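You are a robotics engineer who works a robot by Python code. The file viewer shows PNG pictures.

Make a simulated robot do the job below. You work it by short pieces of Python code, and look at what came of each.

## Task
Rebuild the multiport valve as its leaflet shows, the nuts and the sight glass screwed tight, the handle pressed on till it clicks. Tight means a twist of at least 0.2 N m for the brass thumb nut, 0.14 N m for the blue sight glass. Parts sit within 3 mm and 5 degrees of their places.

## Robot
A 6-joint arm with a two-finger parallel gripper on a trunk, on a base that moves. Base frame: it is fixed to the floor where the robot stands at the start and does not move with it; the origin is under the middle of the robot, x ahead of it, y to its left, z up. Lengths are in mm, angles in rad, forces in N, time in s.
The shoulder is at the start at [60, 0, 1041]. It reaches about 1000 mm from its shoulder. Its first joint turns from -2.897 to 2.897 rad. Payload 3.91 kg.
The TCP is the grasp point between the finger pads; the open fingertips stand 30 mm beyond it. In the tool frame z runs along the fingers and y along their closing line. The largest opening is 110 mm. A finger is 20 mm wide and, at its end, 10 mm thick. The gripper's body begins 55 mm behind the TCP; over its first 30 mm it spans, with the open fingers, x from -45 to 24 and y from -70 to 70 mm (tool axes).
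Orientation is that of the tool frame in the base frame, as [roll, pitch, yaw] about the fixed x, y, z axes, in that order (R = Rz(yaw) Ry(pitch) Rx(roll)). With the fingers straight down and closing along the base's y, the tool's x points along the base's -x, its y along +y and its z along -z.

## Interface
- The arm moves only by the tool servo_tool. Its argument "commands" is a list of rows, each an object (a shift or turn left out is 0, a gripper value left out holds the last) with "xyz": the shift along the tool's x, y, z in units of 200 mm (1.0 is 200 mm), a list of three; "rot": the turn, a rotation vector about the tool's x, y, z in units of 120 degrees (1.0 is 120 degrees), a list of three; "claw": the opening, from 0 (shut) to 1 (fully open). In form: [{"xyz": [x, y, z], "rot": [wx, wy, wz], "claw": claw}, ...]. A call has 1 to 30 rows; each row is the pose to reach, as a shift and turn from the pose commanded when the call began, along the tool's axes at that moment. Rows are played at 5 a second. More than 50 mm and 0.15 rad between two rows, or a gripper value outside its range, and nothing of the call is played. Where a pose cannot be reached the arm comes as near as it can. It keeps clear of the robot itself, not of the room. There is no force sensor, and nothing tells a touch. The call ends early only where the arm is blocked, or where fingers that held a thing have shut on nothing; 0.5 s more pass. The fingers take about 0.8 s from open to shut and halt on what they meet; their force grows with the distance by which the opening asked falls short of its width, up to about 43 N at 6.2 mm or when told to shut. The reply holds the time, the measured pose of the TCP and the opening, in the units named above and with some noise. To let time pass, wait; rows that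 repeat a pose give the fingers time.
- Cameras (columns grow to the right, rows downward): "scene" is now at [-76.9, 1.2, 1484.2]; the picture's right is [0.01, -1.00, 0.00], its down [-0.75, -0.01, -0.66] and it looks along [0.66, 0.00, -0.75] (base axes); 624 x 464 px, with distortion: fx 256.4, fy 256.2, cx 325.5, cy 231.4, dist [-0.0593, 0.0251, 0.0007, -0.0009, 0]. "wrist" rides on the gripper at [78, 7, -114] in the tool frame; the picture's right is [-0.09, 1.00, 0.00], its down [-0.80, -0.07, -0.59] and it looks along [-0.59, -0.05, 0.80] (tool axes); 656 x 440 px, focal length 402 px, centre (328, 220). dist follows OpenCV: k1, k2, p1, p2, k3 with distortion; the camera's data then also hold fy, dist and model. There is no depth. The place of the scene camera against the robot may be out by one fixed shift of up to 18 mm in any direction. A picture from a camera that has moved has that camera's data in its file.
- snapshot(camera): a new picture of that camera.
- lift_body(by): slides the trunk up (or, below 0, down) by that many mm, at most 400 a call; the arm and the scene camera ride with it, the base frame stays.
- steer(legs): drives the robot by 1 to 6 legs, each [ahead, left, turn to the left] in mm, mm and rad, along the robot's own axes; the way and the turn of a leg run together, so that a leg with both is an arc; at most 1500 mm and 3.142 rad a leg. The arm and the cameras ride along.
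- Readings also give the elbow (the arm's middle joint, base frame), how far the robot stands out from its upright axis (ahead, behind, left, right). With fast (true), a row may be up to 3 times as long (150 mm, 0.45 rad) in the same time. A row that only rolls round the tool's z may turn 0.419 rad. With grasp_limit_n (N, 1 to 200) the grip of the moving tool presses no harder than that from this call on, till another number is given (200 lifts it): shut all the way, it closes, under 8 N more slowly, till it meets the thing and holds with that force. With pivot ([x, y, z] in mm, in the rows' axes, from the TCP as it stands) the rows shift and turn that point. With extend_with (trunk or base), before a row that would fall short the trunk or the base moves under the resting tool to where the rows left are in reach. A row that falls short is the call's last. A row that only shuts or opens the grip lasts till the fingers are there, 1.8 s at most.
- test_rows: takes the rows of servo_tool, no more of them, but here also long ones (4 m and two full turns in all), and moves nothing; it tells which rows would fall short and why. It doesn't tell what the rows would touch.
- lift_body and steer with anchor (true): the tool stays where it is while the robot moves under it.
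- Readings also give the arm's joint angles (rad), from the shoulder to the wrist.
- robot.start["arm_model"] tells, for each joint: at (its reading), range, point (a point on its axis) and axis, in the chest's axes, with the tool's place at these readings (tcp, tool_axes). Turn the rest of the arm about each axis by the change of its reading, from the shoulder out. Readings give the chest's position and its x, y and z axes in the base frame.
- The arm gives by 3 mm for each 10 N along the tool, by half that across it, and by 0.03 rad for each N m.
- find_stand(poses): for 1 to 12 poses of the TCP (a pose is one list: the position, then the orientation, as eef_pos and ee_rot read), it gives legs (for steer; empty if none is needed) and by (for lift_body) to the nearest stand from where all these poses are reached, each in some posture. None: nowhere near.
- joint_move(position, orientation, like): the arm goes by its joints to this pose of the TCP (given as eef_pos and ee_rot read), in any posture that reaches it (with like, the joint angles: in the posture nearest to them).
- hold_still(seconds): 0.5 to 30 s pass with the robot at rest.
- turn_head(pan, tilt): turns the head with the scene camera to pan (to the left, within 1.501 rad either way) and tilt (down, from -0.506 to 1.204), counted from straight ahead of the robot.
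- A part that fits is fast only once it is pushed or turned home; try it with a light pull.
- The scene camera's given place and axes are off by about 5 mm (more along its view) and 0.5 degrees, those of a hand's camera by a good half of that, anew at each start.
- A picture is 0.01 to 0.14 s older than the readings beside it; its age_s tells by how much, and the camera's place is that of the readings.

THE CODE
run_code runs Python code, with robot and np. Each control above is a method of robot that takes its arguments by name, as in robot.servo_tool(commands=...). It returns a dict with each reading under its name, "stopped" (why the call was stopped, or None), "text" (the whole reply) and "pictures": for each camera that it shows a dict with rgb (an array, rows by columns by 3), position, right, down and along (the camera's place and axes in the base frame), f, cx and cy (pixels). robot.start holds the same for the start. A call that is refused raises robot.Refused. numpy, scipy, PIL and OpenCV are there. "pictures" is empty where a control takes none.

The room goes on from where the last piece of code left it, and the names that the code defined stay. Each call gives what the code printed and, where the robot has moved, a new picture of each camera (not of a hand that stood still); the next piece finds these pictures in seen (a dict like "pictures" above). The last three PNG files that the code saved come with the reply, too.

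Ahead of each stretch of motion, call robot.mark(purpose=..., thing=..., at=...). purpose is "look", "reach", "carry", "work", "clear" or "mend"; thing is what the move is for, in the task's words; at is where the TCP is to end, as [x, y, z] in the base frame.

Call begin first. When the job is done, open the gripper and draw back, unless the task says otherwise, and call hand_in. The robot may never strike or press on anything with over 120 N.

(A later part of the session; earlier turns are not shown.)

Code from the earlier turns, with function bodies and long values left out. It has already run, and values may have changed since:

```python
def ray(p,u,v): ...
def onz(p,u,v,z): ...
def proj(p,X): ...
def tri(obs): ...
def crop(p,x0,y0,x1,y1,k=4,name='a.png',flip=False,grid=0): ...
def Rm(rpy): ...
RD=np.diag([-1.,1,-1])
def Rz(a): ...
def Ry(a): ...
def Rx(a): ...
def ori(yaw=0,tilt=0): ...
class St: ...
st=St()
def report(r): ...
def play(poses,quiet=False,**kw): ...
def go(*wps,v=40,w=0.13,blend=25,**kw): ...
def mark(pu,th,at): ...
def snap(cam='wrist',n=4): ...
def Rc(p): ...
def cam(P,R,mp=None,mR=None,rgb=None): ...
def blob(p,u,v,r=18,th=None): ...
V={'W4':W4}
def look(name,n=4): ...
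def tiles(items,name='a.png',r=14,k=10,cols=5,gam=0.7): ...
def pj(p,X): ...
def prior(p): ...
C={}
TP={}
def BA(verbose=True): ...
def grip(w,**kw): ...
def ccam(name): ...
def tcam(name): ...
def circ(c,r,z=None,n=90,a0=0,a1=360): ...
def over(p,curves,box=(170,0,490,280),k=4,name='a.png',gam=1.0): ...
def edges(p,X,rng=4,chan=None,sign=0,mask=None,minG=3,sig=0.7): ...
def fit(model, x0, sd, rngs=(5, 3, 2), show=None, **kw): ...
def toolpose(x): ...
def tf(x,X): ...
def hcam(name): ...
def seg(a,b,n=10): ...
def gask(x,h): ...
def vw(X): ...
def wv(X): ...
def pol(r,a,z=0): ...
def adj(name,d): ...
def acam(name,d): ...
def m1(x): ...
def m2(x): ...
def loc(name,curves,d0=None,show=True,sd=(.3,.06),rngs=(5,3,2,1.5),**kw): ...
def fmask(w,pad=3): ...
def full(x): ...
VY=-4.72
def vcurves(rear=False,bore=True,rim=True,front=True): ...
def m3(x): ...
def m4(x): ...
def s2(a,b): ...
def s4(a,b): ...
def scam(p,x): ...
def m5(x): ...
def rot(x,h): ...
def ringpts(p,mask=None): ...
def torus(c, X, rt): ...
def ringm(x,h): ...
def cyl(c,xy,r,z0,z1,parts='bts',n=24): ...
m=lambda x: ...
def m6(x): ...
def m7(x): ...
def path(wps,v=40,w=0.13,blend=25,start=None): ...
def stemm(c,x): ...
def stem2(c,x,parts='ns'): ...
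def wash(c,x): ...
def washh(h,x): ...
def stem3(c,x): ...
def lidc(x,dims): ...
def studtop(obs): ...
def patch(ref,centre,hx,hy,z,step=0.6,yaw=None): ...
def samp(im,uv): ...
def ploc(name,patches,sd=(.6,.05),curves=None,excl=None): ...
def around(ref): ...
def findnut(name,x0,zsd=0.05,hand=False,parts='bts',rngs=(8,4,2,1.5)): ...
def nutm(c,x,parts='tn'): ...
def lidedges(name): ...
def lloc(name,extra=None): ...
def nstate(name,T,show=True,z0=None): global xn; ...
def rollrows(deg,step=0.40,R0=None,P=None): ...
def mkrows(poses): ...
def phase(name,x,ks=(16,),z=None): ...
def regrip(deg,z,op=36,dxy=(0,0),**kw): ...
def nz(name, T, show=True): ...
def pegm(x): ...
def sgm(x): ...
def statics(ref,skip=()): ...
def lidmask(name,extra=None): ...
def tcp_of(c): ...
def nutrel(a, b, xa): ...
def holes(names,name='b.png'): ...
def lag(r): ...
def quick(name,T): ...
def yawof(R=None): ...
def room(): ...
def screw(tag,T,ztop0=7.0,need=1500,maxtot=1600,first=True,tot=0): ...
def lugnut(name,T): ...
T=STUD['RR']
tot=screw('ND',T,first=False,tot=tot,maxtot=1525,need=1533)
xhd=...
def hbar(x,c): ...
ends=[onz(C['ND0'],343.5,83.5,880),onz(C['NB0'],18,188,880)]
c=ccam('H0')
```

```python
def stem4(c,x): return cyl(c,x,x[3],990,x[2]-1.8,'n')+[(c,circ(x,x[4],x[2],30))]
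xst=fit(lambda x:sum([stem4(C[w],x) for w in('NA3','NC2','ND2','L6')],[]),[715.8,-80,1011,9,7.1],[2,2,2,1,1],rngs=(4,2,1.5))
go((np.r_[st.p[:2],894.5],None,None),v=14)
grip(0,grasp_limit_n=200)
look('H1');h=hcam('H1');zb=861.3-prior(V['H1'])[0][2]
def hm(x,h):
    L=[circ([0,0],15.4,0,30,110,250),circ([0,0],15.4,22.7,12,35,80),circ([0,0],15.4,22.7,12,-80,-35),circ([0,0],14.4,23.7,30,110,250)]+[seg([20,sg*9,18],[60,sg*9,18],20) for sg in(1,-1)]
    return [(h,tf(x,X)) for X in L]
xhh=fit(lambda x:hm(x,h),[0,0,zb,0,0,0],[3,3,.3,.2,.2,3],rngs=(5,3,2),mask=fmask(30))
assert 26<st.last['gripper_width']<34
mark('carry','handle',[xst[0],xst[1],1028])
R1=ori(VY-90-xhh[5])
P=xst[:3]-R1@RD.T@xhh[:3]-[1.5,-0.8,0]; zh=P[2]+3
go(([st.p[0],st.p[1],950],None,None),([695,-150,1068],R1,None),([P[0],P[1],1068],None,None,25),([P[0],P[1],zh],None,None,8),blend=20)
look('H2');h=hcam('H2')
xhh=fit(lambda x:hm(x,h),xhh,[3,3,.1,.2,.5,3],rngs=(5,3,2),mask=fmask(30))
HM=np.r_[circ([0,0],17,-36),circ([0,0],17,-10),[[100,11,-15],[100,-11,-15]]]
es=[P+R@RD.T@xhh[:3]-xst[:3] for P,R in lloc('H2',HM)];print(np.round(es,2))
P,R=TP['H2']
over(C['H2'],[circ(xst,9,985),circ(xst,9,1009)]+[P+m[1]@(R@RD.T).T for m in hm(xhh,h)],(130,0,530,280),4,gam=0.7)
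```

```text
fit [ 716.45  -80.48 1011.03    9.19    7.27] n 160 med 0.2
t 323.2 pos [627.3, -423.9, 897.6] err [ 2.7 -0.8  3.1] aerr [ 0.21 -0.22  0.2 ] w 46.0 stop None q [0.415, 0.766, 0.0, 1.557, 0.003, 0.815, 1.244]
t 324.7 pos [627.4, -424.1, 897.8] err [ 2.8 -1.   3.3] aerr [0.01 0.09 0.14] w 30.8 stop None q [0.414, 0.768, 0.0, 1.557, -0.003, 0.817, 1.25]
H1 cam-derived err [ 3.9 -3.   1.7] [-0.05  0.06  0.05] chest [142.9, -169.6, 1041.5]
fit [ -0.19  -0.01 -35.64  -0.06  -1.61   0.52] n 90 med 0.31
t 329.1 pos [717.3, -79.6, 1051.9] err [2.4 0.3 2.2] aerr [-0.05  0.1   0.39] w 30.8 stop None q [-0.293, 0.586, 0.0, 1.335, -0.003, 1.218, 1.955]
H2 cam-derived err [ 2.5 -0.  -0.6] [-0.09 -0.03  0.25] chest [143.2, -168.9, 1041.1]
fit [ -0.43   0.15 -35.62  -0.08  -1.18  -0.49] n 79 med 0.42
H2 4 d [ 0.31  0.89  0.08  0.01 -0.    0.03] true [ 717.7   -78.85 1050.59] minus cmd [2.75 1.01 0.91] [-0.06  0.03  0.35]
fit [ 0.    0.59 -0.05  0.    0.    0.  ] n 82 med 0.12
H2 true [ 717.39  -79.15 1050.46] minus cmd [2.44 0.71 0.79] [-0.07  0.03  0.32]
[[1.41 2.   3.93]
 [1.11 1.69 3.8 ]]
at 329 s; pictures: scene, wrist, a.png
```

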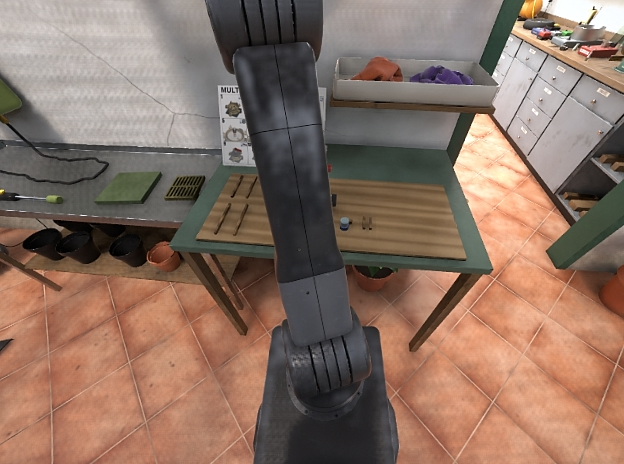

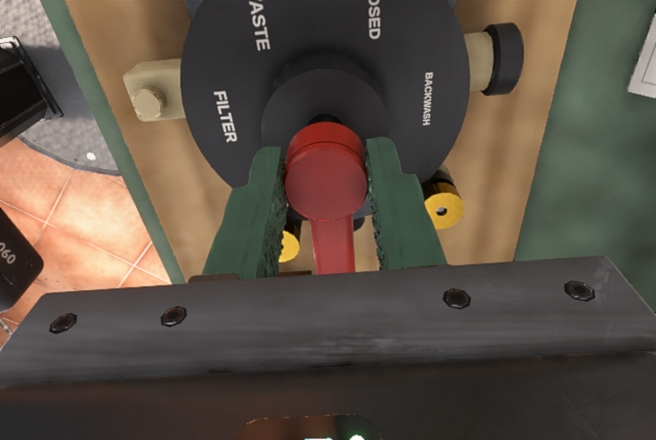

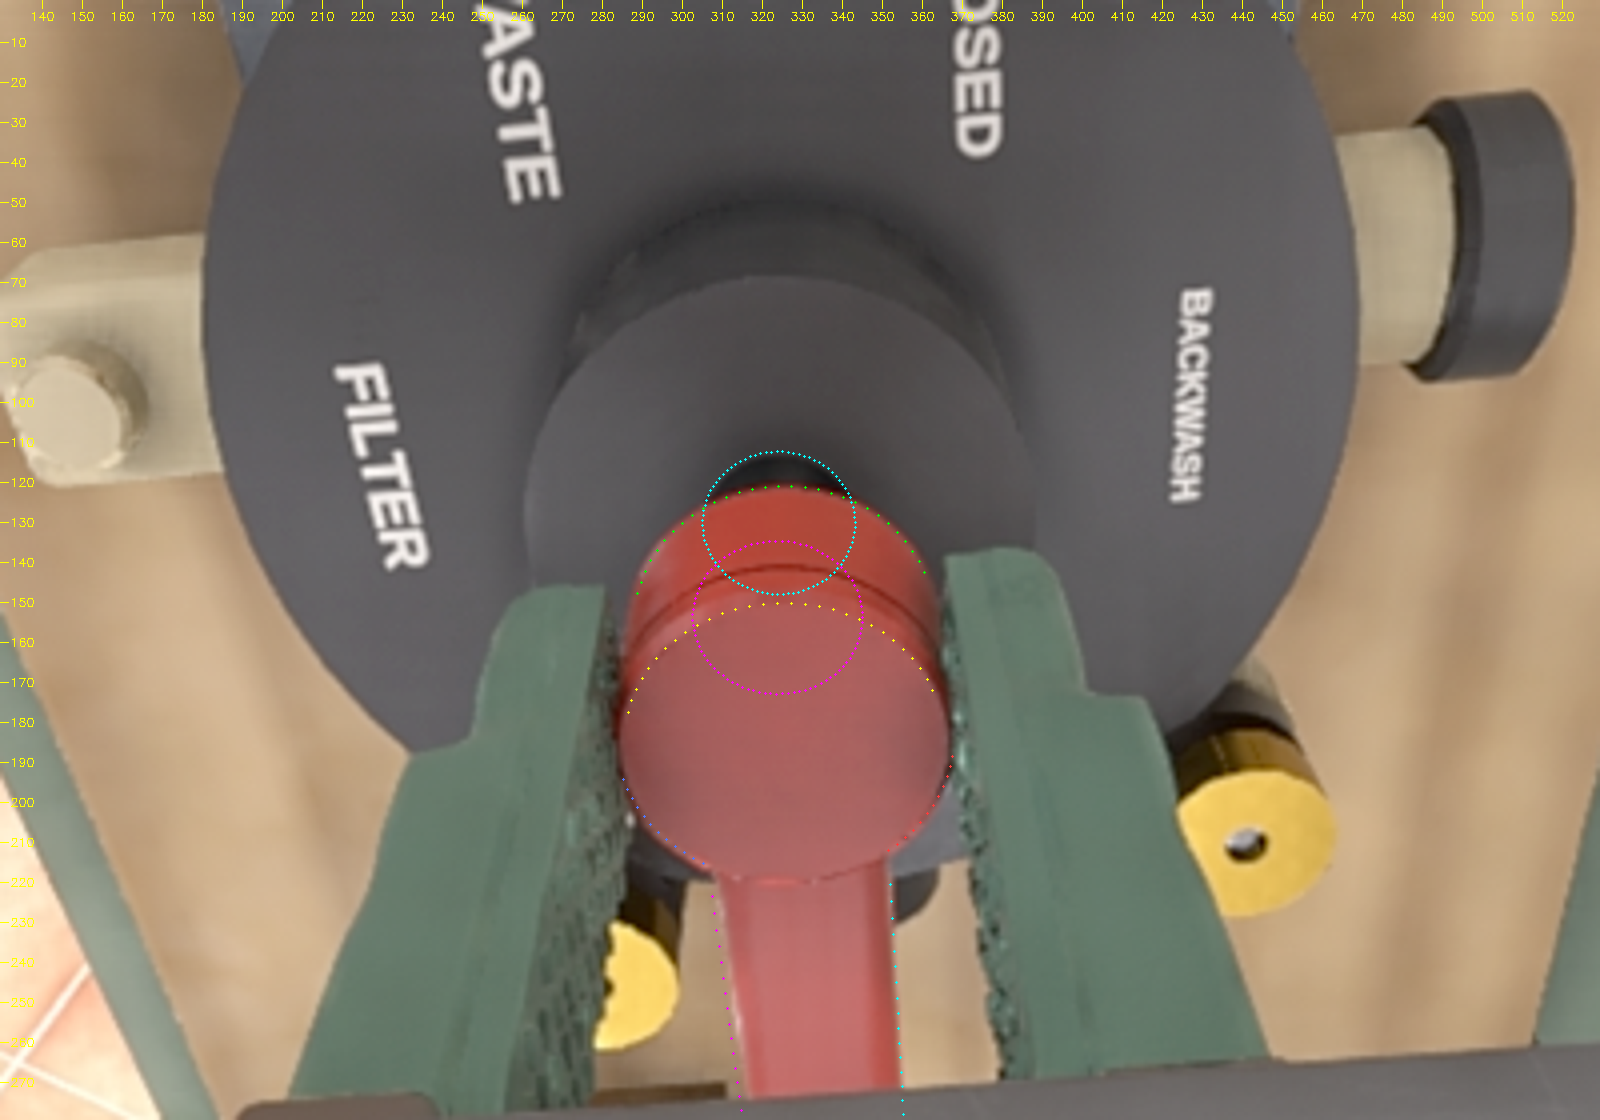

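```python
def hstate(name):
    global xhh
    look(name);h=hcam(name)
    x=fit(lambda x:hm(x,h),xhh,[.5,3,3,.2,.5,3],rngs=(6,3,2),mask=fmask(30))
    rs=lloc(name,HM); es=[P+R@RD.T@x[:3]-xst[:3] for P,R in rs]; print('>>',name,'hub bottom rel stem top',np.round(es,2),'give',(rs[0][0]-st.p).round(2))
    P,R=TP[name]; over(C[name],[circ(xst,9,985)]+[P+m[1]@(R@RD.T).T for m in hm(x,h)],(230,40,430,280),4,gam=0.7); return np.mean(es,0)
q=st.p[:2]-np.mean(es,0)[:2]*0.9
go(([*q,st.p[2]-1.8],None,None,2),([*q,st.p[2]-10],None,None),v=3)
e=hstate('H3')
```

```text
t 330.5 pos [716.0, -81.7, 1044.0] err [ 2.2 -0.2  4.3] aerr [ 0.11 -0.04  0.44] w 30.8 stop None q [-0.288, 0.59, 0.0, 1.349, 0.002, 1.197, 1.946]
H3 cam-derived err [3.5 1.5 4. ] [ 0.17 -0.21  0.32] chest [142.8, -168.6, 1041.3]
fit [ -1.39   0.24 -33.27  -0.11  -1.56  -0.79] n 75 med 0.2
H3 4 d [-0.05 -0.2   0.38 -0.   -0.    0.03] true [ 716.62  -81.04 1044.24] minus cmd [2.81 0.49 4.57] [ 0.14 -0.13  0.41]
fit [-0.4  -0.58  0.2  -0.    0.    0.  ] n 82 med 0.15
H3 true [ 716.27  -81.42 1044.06] minus cmd [2.45 0.1  4.39] [ 0.14 -0.12  0.38]
>> H3 hub bottom rel stem top [[ 0.6   0.89 -0.06]
 [ 0.24  0.5  -0.24]] give [2.81 0.49 4.57]
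at 331 s; pictures: scene, wrist, a.png
```

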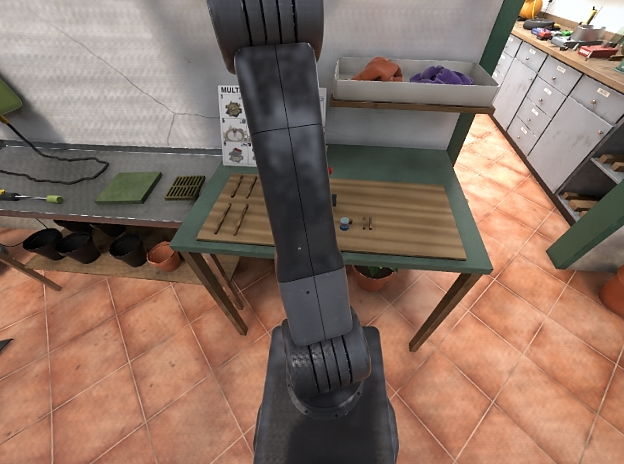

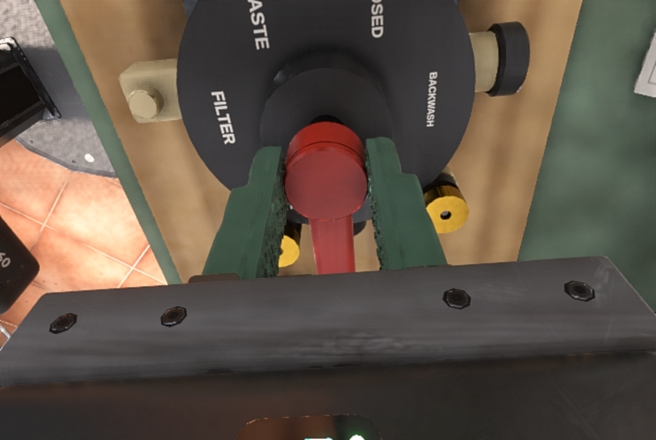

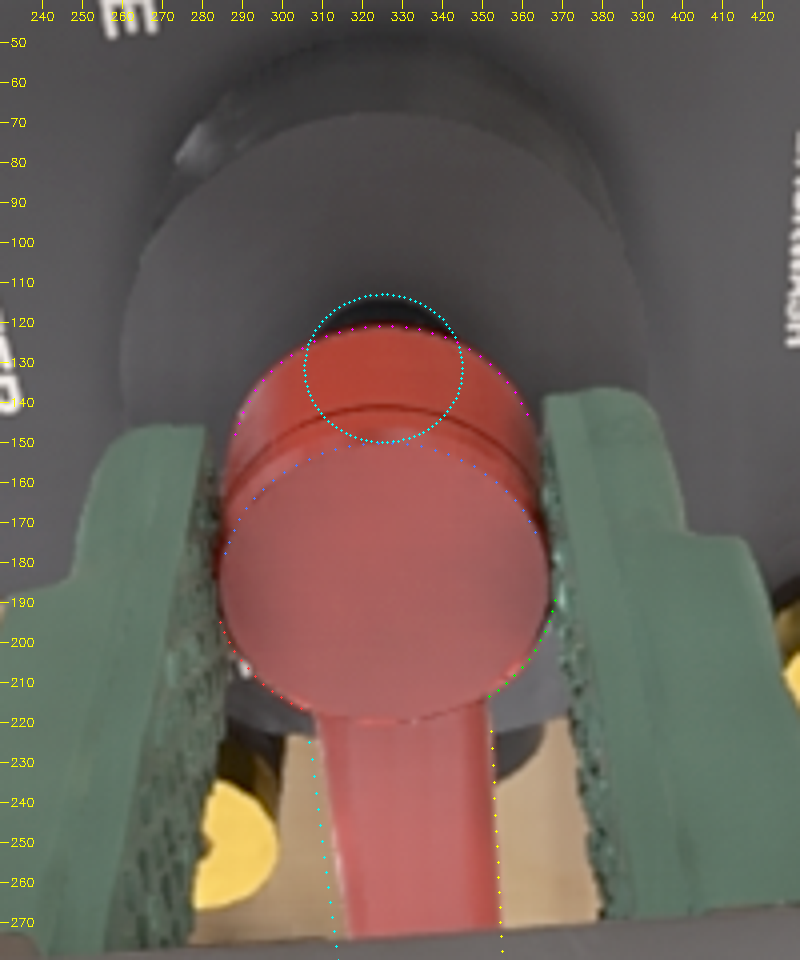

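```python
def hstate(name):
    look(name);h=hcam(name)
    x=fit(lambda x:hm(x,h),xhh,[.01,3,3,.2,.5,3],rngs=(6,3,2),mask=fmask(30))
    rs=lloc(name,HM); es=[P+R@RD.T@x[:3]-xst[:3] for P,R in rs]; print('>>',name,'hub bottom rel stem top',np.round(es,2),'give',(rs[0][0]-st.p).round(2))
    P,R=TP[name]; over(C[name],[circ(xst,9,985)]+[P+m[1]@(R@RD.T).T for m in hm(x,h)],(230,40,430,280),4,gam=0.7); return np.mean(es,0)
q=st.p[:2]+[-0.3,0.1]
go(([*q,st.p[2]-5],None,None),v=2.5)
e=hstate('H4')
```

```text
t 331.4 pos [715.9, -83.7, 1036.2] err [ 2.4 -2.3  1.5] aerr [-0.05  0.04  0.33] w 30.8 stop None q [-0.288, 0.599, 0.0, 1.36, -0.002, 1.182, 1.95]
H4 cam-derived err [ 2.9 -0.2  1.3] [-0.17  0.04  0.25] chest [143.2, -168.8, 1041.1]
fit [ -0.43   0.03 -35.55  -0.1   -1.23   0.12] n 81 med 0.48
H4 4 d [ 0.39  0.58  0.39  0.   -0.    0.03] true [ 716.56  -82.09 1036.46] minus cmd [ 3.05 -0.67  1.79] [-0.11  0.04  0.32]
fit [0.06 0.34 0.28 0.   0.   0.  ] n 88 med 0.19
H4 true [ 716.23  -82.33 1036.35] minus cmd [ 2.72 -0.91  1.68] [-0.11  0.04  0.29]
>> H4 hub bottom rel stem top [[  0.16  -1.26 -10.12]
 [ -0.18  -1.5  -10.23]] give [ 3.05 -0.67  1.79]
at 331 s; pictures: scene, wrist, a.png
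```

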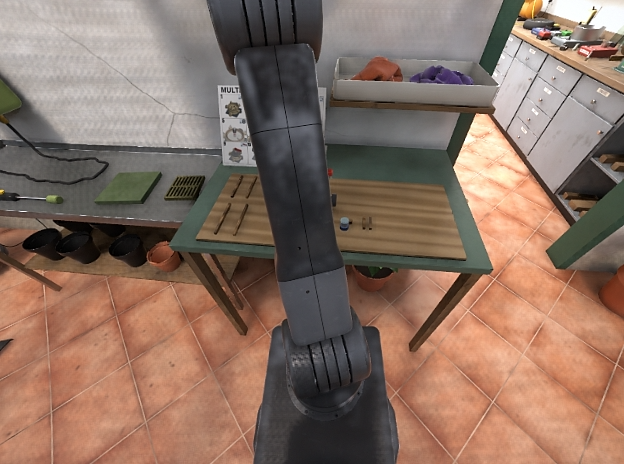

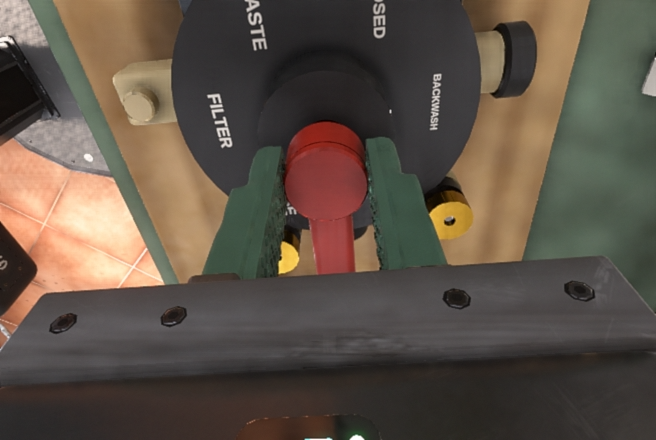

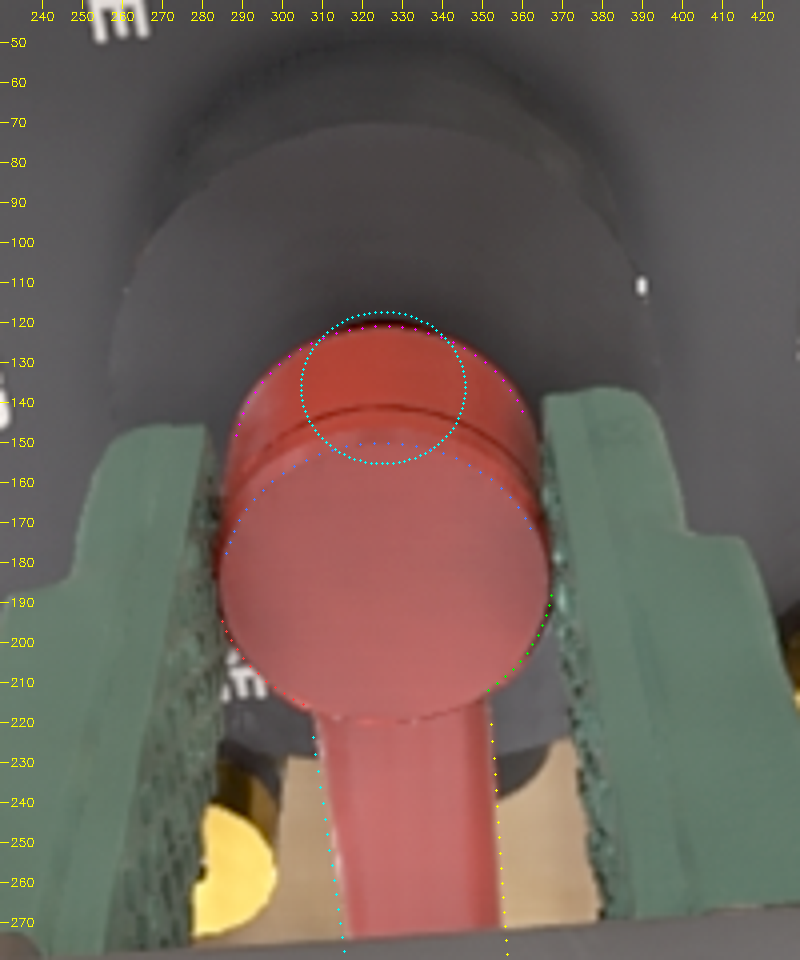

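```python
mark('work','handle',[xst[0],xst[1],1028])
q=st.p[:2]+[0,0.4]
go(([*q,1025],None,None),v=3)
e=hstate('H5')
go(([*q,1019.5],None,None),v=3)
e=hstate('H6')
```

```text
t 332.6 pos [715.8, -81.8, 1031.7] err [ 2.3 -0.8  6.7] aerr [-0.29 -0.01  0.33] w 30.8 stop None q [-0.29, 0.607, 0.0, 1.367, -0.005, 1.168, 1.953]
H5 cam-derived err [ 2.9 -1.9  5.6] [-0.37 -0.05  0.3 ] chest [142.7, -169.1, 1041.3]
fit [ -0.43   0.02 -35.64  -0.12  -1.18   0.08] n 80 med 0.32
H5 4 d [ 0.19  1.15 -0.24  0.01 -0.    0.03] true [ 716.29  -81.23 1030.9 ] minus cmd [ 2.77 -0.2   5.9 ] [-0.32 -0.03  0.34]
fit [-0.15  0.95 -0.49  0.    0.01  0.  ] n 90 med 0.15
H5 true [ 715.94  -81.42 1030.65] minus cmd [ 2.43 -0.4   5.65] [-0.33 -0.03  0.32]
>> H5 hub bottom rel stem top [[ -0.09  -0.53 -15.77]
 [ -0.44  -0.73 -16.02]] give [ 2.77 -0.2   5.9 ]
t 333.4 pos [715.7, -81.8, 1031.6] err [ 2.2 -0.8 12.1] aerr [-0.3  -0.12  0.33] w 30.8 stop None q [-0.29, 0.609, 0.0, 1.367, -0.005, 1.166, 1.953]
H6 cam-derived err [ 1.4 -0.8 11.9] [-0.3  -0.15  0.25] chest [141.8, -167.9, 1042.2]
fit [ -0.43  -0.01 -35.61  -0.15  -1.14   0.13] n 82 med 0.35
H6 4 d [ 0.9   0.55 -0.64  0.   -0.01  0.04] true [ 716.21  -81.26 1030.84] minus cmd [ 2.7  -0.23 11.34] [-0.3  -0.15  0.33]
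fit [ 0.63  0.28 -0.88  0.    0.    0.01] n 88 med 0.19
H6 true [ 715.94  -81.52 1030.6 ] minus cmd [ 2.43 -0.49 11.1 ] [-0.3  -0.13  0.3 ]
>> H6 hub bottom rel stem top [[ -0.12  -0.54 -15.8 ]
 [ -0.4   -0.8  -16.04]] give [ 2.7  -0.23 11.34]
at 333 s; pictures: scene, wrist, a.png
```

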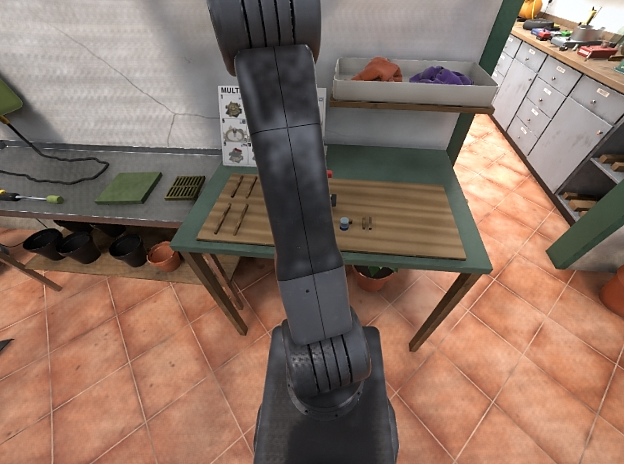

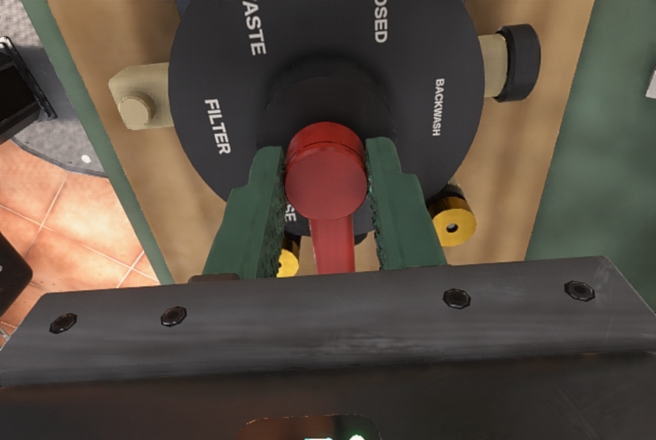

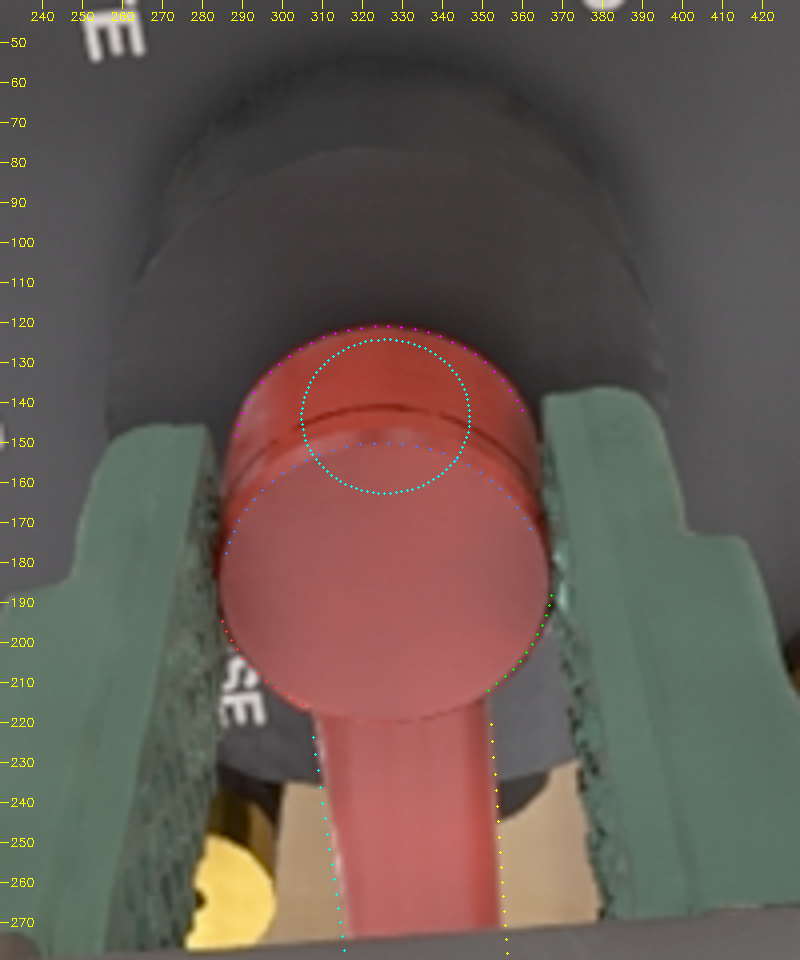

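```python
go(([*q,1036.5],None,None),v=5)
e=hstate('H7')
```

```text
t 334.9 pos [714.5, -81.5, 1037.6] err [ 1.  -0.5  1.1] aerr [-0.22  0.11  0.33] w 30.8 stop None q [-0.288, 0.597, 0.0, 1.36, -0.003, 1.185, 1.951]
H7 cam-derived err [ 3.  -1.9  1.1] [-0.27 -0.01  0.17] chest [142.9, -168.6, 1041.3]
fit [ -0.43   0.02 -35.51  -0.11  -1.25   1.71] n 80 med 0.44
H7 4 d [ 0.91  0.45  0.39  0.   -0.01  0.03] true [ 716.43  -81.77 1037.97] minus cmd [ 2.91 -0.74  1.47] [-0.24  0.04  0.28]
fit [0.63 0.28 0.24 0.   0.   0.  ] n 86 med 0.19
H7 true [ 716.15  -81.93 1037.82] minus cmd [ 2.64 -0.91  1.32] [-0.24  0.05  0.25]
>> H7 hub bottom rel stem top [[ 0.01 -1.02 -8.58]
 [-0.27 -1.18 -8.72]] give [ 2.91 -0.74  1.47]
at 335 s; pictures: scene, wrist, a.png
```

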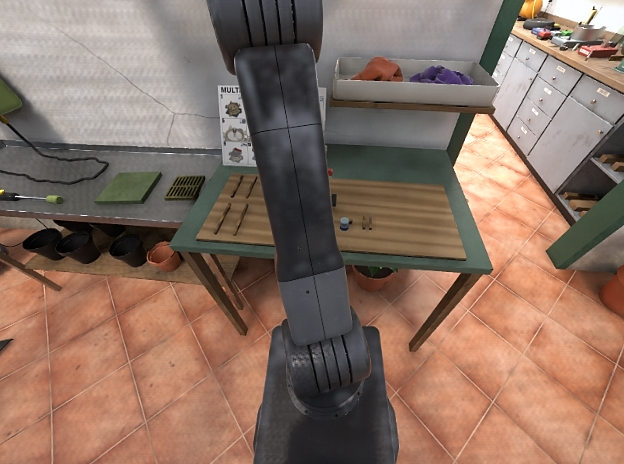

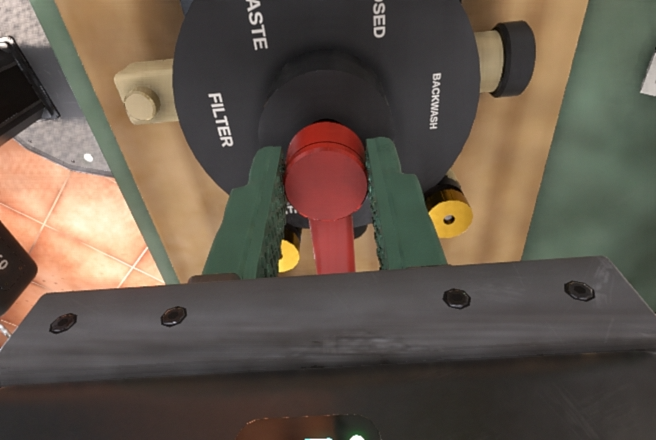

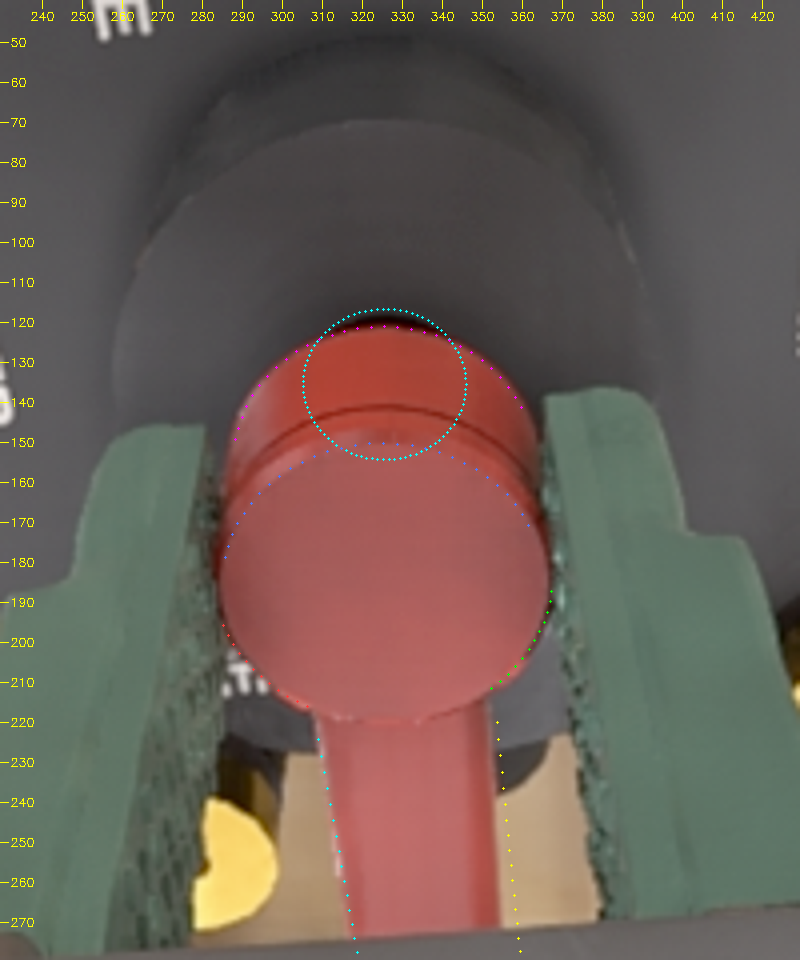

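```python
mark('mend','handle',[xst[0],xst[1],1056])
r=go(([*q,1043],None,None),v=4)
if r['eef_pos'][2]-st.p[2]>-2:
    go(([*q,1058],None,None),v=8)
e=hstate('H8')
S8=snap('scene'); crop(S8,290,140,370,220,10,'c.png',grid=10)
```

```text
t 335.7 pos [714.4, -82.0, 1044.0] err [ 0.9 -1.   1. ] aerr [-0.22  0.11  0.33] w 30.8 stop None q [-0.29, 0.59, 0.0, 1.351, -0.003, 1.201, 1.953]
t 336.5 pos [714.3, -81.7, 1059.0] err [ 0.8 -0.7  1. ] aerr [-0.22  0.11  0.33] w 30.8 stop None q [-0.29, 0.574, 0.0, 1.332, -0.003, 1.236, 1.951]
H8 cam-derived err [ 2.8 -0.1  1.2] [-0.15  0.04  0.26] chest [142.8, -168.6, 1041.3]
fit [ -0.43   0.01 -34.71  -0.09  -4.9   -0.54] n 75 med 0.26
H8 4 d [ 0.9   0.41 -0.65  0.   -0.01  0.03] true [ 716.23  -80.99 1058.46] minus cmd [2.71 0.03 0.46] [-0.18  0.06  0.32]
fit [ 0.63  0.1  -0.93  0.    0.    0.  ] n 85 med 0.16
H8 true [ 715.96  -81.3  1058.18] minus cmd [ 2.44 -0.27  0.18] [-0.18  0.08  0.29]
>> H8 hub bottom rel stem top [[-0.21 -0.2  12.71]
 [-0.49 -0.51 12.43]] give [2.71 0.03 0.46]
at 337 s; pictures: scene, wrist, a.png, c.png
```

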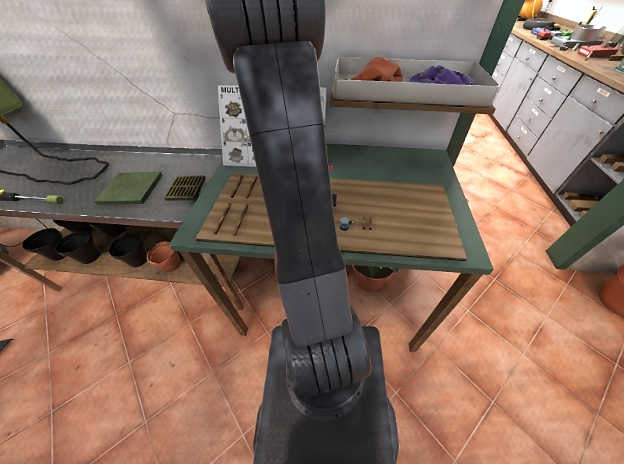

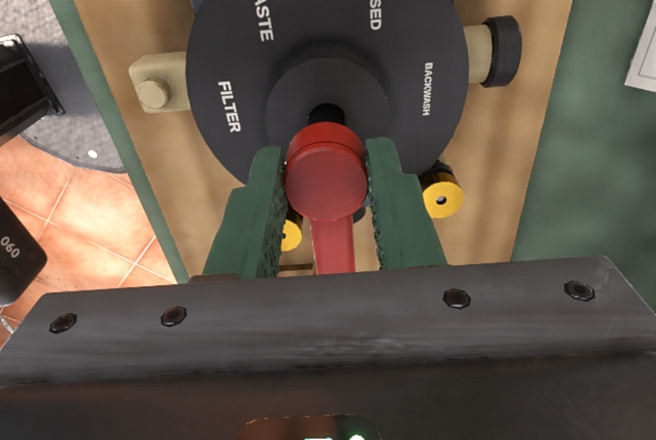

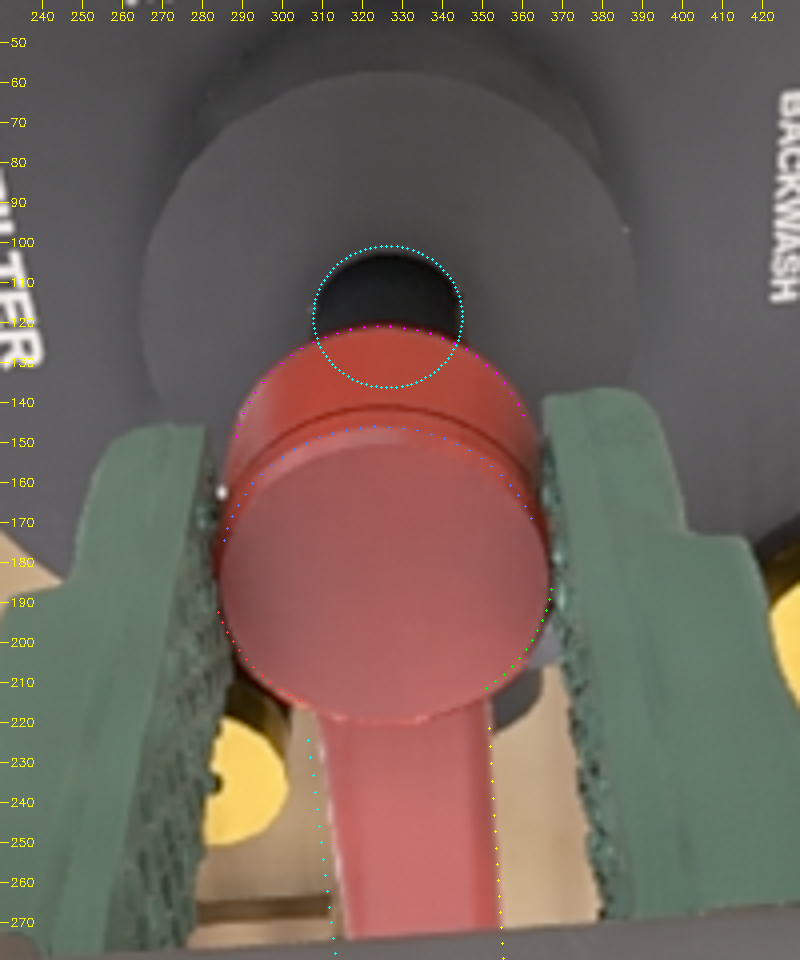

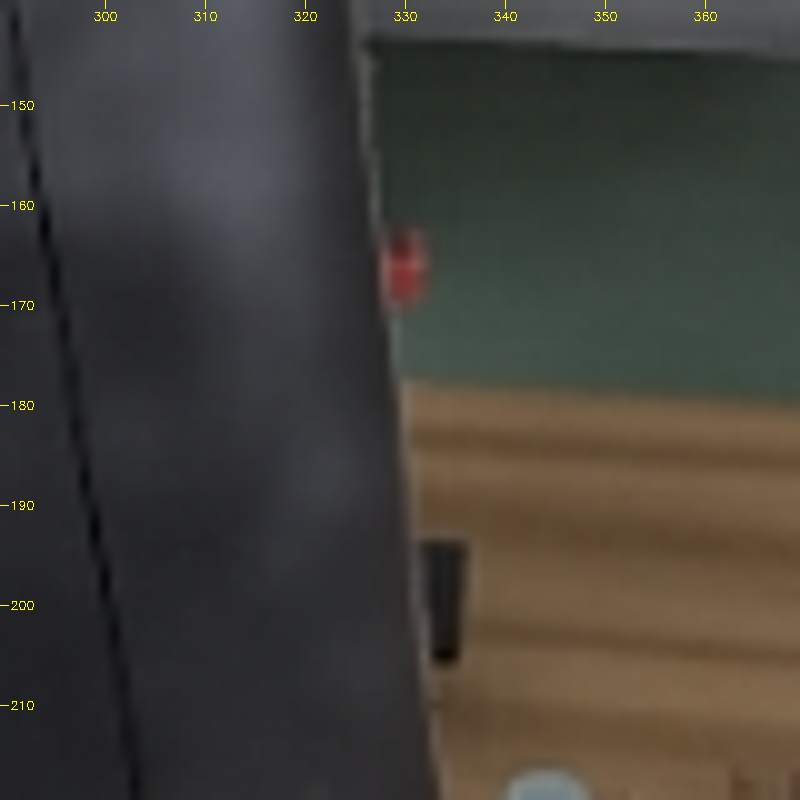

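```python
mark('work','handle',[xst[0],xst[1],1029])
go(([*q,1048],None,None,6),([*q,1033],None,None),v=3.5)
e=hstate('H9')
if e[2]<-8:
    go(([*q,1024],None,None),v=3); e=hstate('H10')
    go(([*q,1015.5],None,None),v=3); e=hstate('H11')
```

```text
t 338.4 pos [715.4, -81.8, 1034.9] err [ 1.9 -0.8  1.9] aerr [-0.11  0.1   0.33] w 30.8 stop None q [-0.288, 0.599, 0.0, 1.367, -0.003, 1.176, 1.95]
H9 cam-derived err [ 1.2 -1.   1.8] [-0.16  0.07  0.38] chest [142.9, -168.6, 1041.3]
fit [ -0.43   0.02 -34.58  -0.09  -5.06  -0.39] n 75 med 0.43
H9 4 d [ 0.67 -0.02 -0.2  -0.   -0.01  0.02] true [ 715.75  -81.95 1034.67] minus cmd [ 2.23 -0.93  1.67] [-0.14  0.08  0.38]
fit [ 0.39 -0.33 -0.28 -0.    0.   -0.  ] n 84 med 0.13
H9 true [ 715.46  -82.26 1034.59] minus cmd [ 1.95 -1.24  1.59] [-0.13  0.09  0.35]
>> H9 hub bottom rel stem top [[ -0.7   -1.14 -10.95]
 [ -0.98  -1.45 -11.03]] give [ 2.23 -0.93  1.67]
t 339.4 pos [715.4, -82.3, 1031.2] err [ 1.9 -1.3  7.2] aerr [-0.18 -0.13  0.27] w 30.8 stop None q [-0.29, 0.606, 0.0, 1.368, -0.005, 1.164, 1.953]
H10 cam-derived err [ 1.3 -1.3  7.3] [-0.35 -0.2   0.3 ] chest [141.7, -167.8, 1041.0]
fit [ -0.43   0.14 -34.64  -0.1   -5.01  -0.32] n 79 med 0.58
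H10 4 d [ 0.78  0.85 -0.52  0.   -0.01  0.04] true [ 715.87  -81.46 1030.74] minus cmd [ 2.35 -0.44  6.74] [-0.27 -0.17  0.32]
fit [ 0.51  0.63 -0.66  0.    0.    0.  ] n 89 med 0.2
H10 true [ 715.59  -81.69 1030.6 ] minus cmd [ 2.08 -0.66  6.6 ] [-0.27 -0.16  0.29]
>> H10 hub bottom rel stem top [[ -0.3   -0.73 -14.94]
 [ -0.58  -0.96 -15.07]] give [ 2.35 -0.44  6.74]
t 340.5 pos [715.0, -81.5, 1029.7] err [ 1.5 -0.5 14.2] aerr [-0.1  -0.43  0.33] w 31.1 stop None q [-0.288, 0.609, 0.0, 1.37, -0.003, 1.157, 1.95]
H11 cam-derived err [ 1.2 -1.6 13.4] [-0.1  -0.45  0.27] chest [141.1, -167.8, 1041.3]
fit [ -0.43   0.29 -34.4   -0.1   -1.57  -0.75] n 79 med 0.43
H11 4 d [ 0.93  0.42  0.61  0.   -0.01  0.04] true [ 715.8   -81.63 1029.93] minus cmd [ 2.29 -0.61 14.43] [-0.1  -0.45  0.34]
fit [0.68 0.33 0.48 0.   0.   0.  ] n 84 med 0.19
H11 true [ 715.55  -81.73 1029.8 ] minus cmd [ 2.03 -0.7  14.3 ] [-0.1  -0.43  0.3 ]
>> H11 hub bottom rel stem top [[ -0.06  -0.81 -15.5 ]
 [ -0.32  -0.91 -15.63]] give [ 2.29 -0.61 14.43]
at 341 s; pictures: scene, wrist, a.png
```

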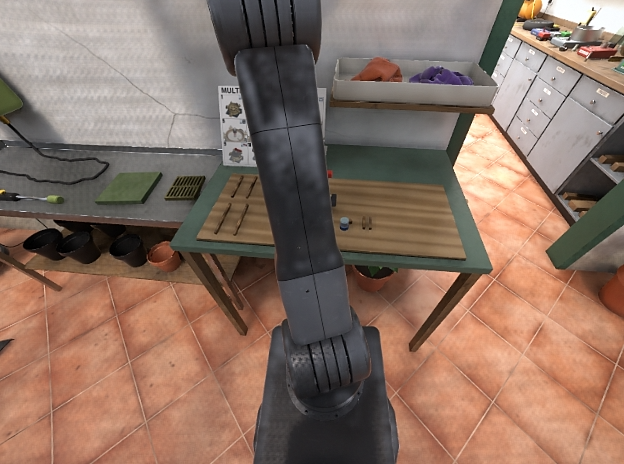

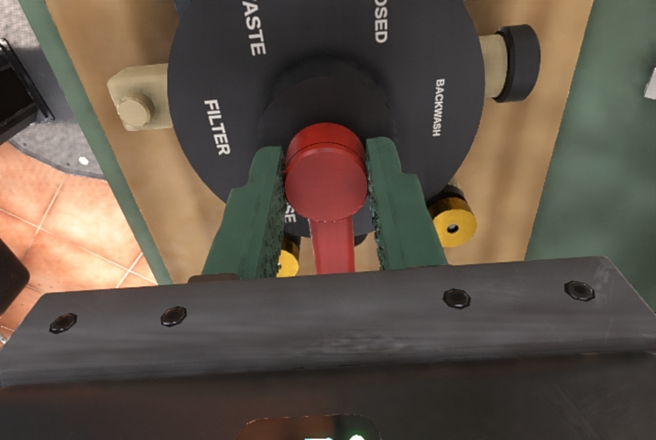

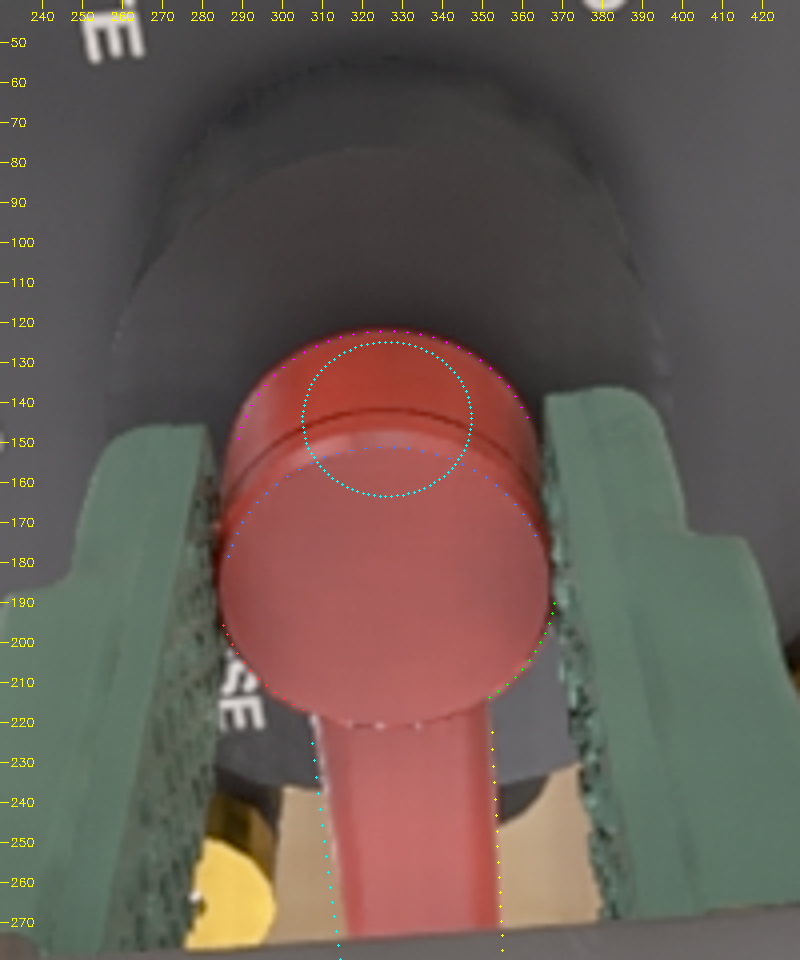

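```python
go(([*q,1035.5],None,None),v=5)
e=hstate('H12')
```

```text
t 342.1 pos [715.8, -81.3, 1037.5] err [ 2.3 -0.3  2. ] aerr [-0.17 -0.02  0.33] w 31.1 stop None q [-0.29, 0.597, 0.0, 1.361, -0.003, 1.183, 1.953]
H12 cam-derived err [2.3 0.3 0.8] [-0.25  0.03  0.21] chest [142.7, -168.5, 1041.3]
fit [ -0.43   0.25 -34.24  -0.09  -1.65  -0.59] n 83 med 0.43
H12 4 d [ 0.38  0.28  0.09  0.   -0.    0.04] true [ 716.18  -80.72 1036.97] minus cmd [2.67 0.3  1.47] [-0.21  0.    0.31]
fit [ 0.08  0.12 -0.08  0.    0.    0.  ] n 87 med 0.2
H12 true [ 715.88  -80.88 1036.8 ] minus cmd [2.36 0.14 1.3 ] [-0.21  0.01  0.27]
>> H12 hub bottom rel stem top [[ 0.01  0.03 -8.3 ]
 [-0.3  -0.13 -8.47]] give [2.67 0.3  1.47]
at 342 s; pictures: scene, wrist, a.png
```

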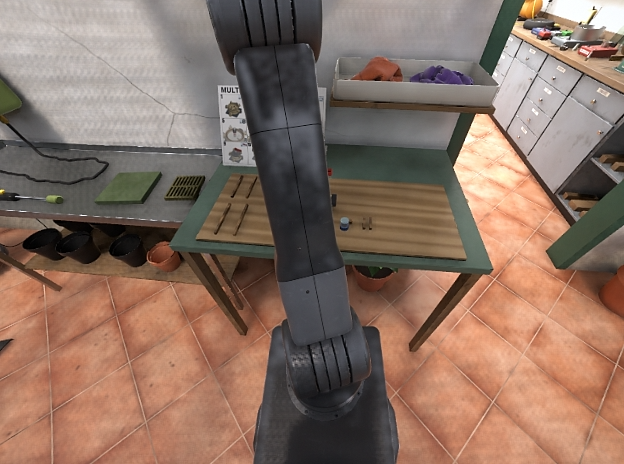

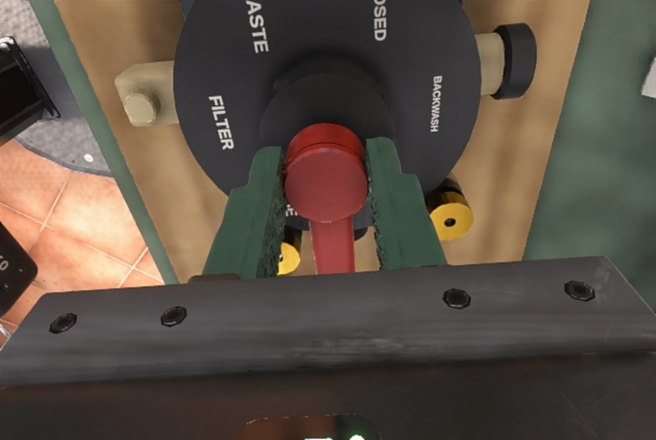

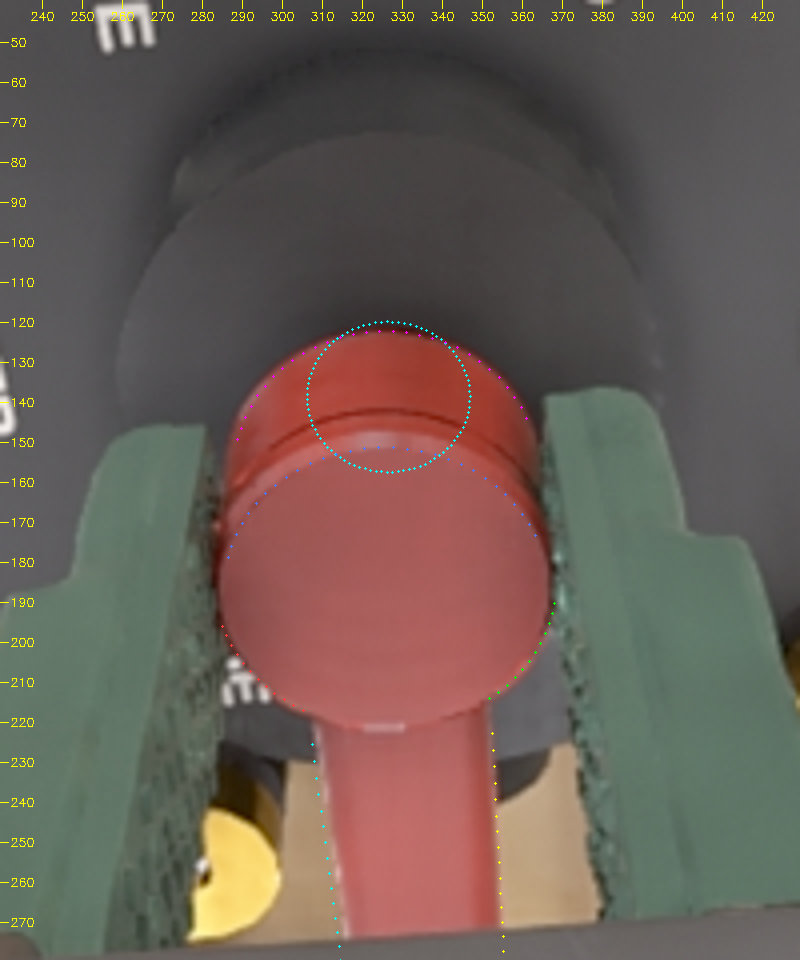

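```python
import inspect
print(st.p, st.last.get('eef_pos') if isinstance(st.last,dict) else st.last)
print(list(V.keys()))
a=robot.snapshot(camera='wrist'); b=robot.snapshot(camera='scene')
from PIL import Image
Image.fromarray(a['pictures']['wrist']['rgb']).resize((1312,880),Image.LANCZOS).save('w.png')
Image.fromarray(b['pictures']['scene']['rgb']).resize((1248,928),Image.LANCZOS).save('s.png')
print(a['text'])
import os; print(os.getcwd(), sorted(os.listdir('.')))
```

```text
[ 713.51459807  -81.02487888 1035.5       ] [715.8, -81.3, 1037.5]
['W4', 'W5', 'W6', 'W0', 'W1', 'W3', 'G0', 'G1', 'G2', 'G3', 'G4', 'G5', 'G6', 'R0', 'R1', 'R2', 'R3', 'O0', 'O1', 'O2', 'O3', 'O4', 'P0', 'P1', 'P2', 'P3', 'P4', 'P5', 'A0', 'A1', 'A2', 'A3', 'A4', 'L0', 'L1', 'L2', 'L3', 'L4', 'L5', 'L6', 'NA0', 'NA1', 'NA2', 'NA3', 'NA4', 'NA5', 'NA6', 'NA7', 'NA8', 'NA9', 'NA10', 'NA11', 'NA12', 'NA13', 'NA14', 'NA15', 'NA16', 'NA17', 'NA18', 'NA19', 'NA20', 'NA21', 'NB0', 'NB1', 'NB2', 'NB3', 'NB4', 'NB5', 'NB_193_1', 'NB_531_2', 'NB_531_3', 'NB_869_4', 'NB_869_1', 'NB_1207_2', 'NB_1207_3', 'NB_1546_4', 'NC0', 'NC1', 'NC2', 'NC3', 'NC4', 'NC_192_1', 'NC_192_2', 'NC_530_3', 'NC_530_4', 'NC_868_5', 'NC_868_1', 'NC_1206_2', 'NC_1206_3', 'NC_1544_4', 'NC5', 'NC6', 'NC7', 'ND0', 'ND1', 'ND2', 'ND3', 'ND4', 'ND_215_1', 'ND_215_2', 'ND_553_3', 'ND_553_4', 'ND_891_5', 'ND_891_1', 'ND_1229_2', 'ND_1229_3', 'ND_1533_4', 'ND5', 'H0', 'H1', 'H2', 'H3', 'H4', 'H5', 'H6', 'H7', 'H8', 'H9', 'H10', 'H11', 'H12']
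taken
/workdir/runs/start0 ['.link', '.mark', '.new', '.shown', 'a.png', 'b.png', 'c.png', 'now.json', 'pics', 'printed.txt', 's.png', 'w.png']
at 342 s; pictures: w.png, s.png
```

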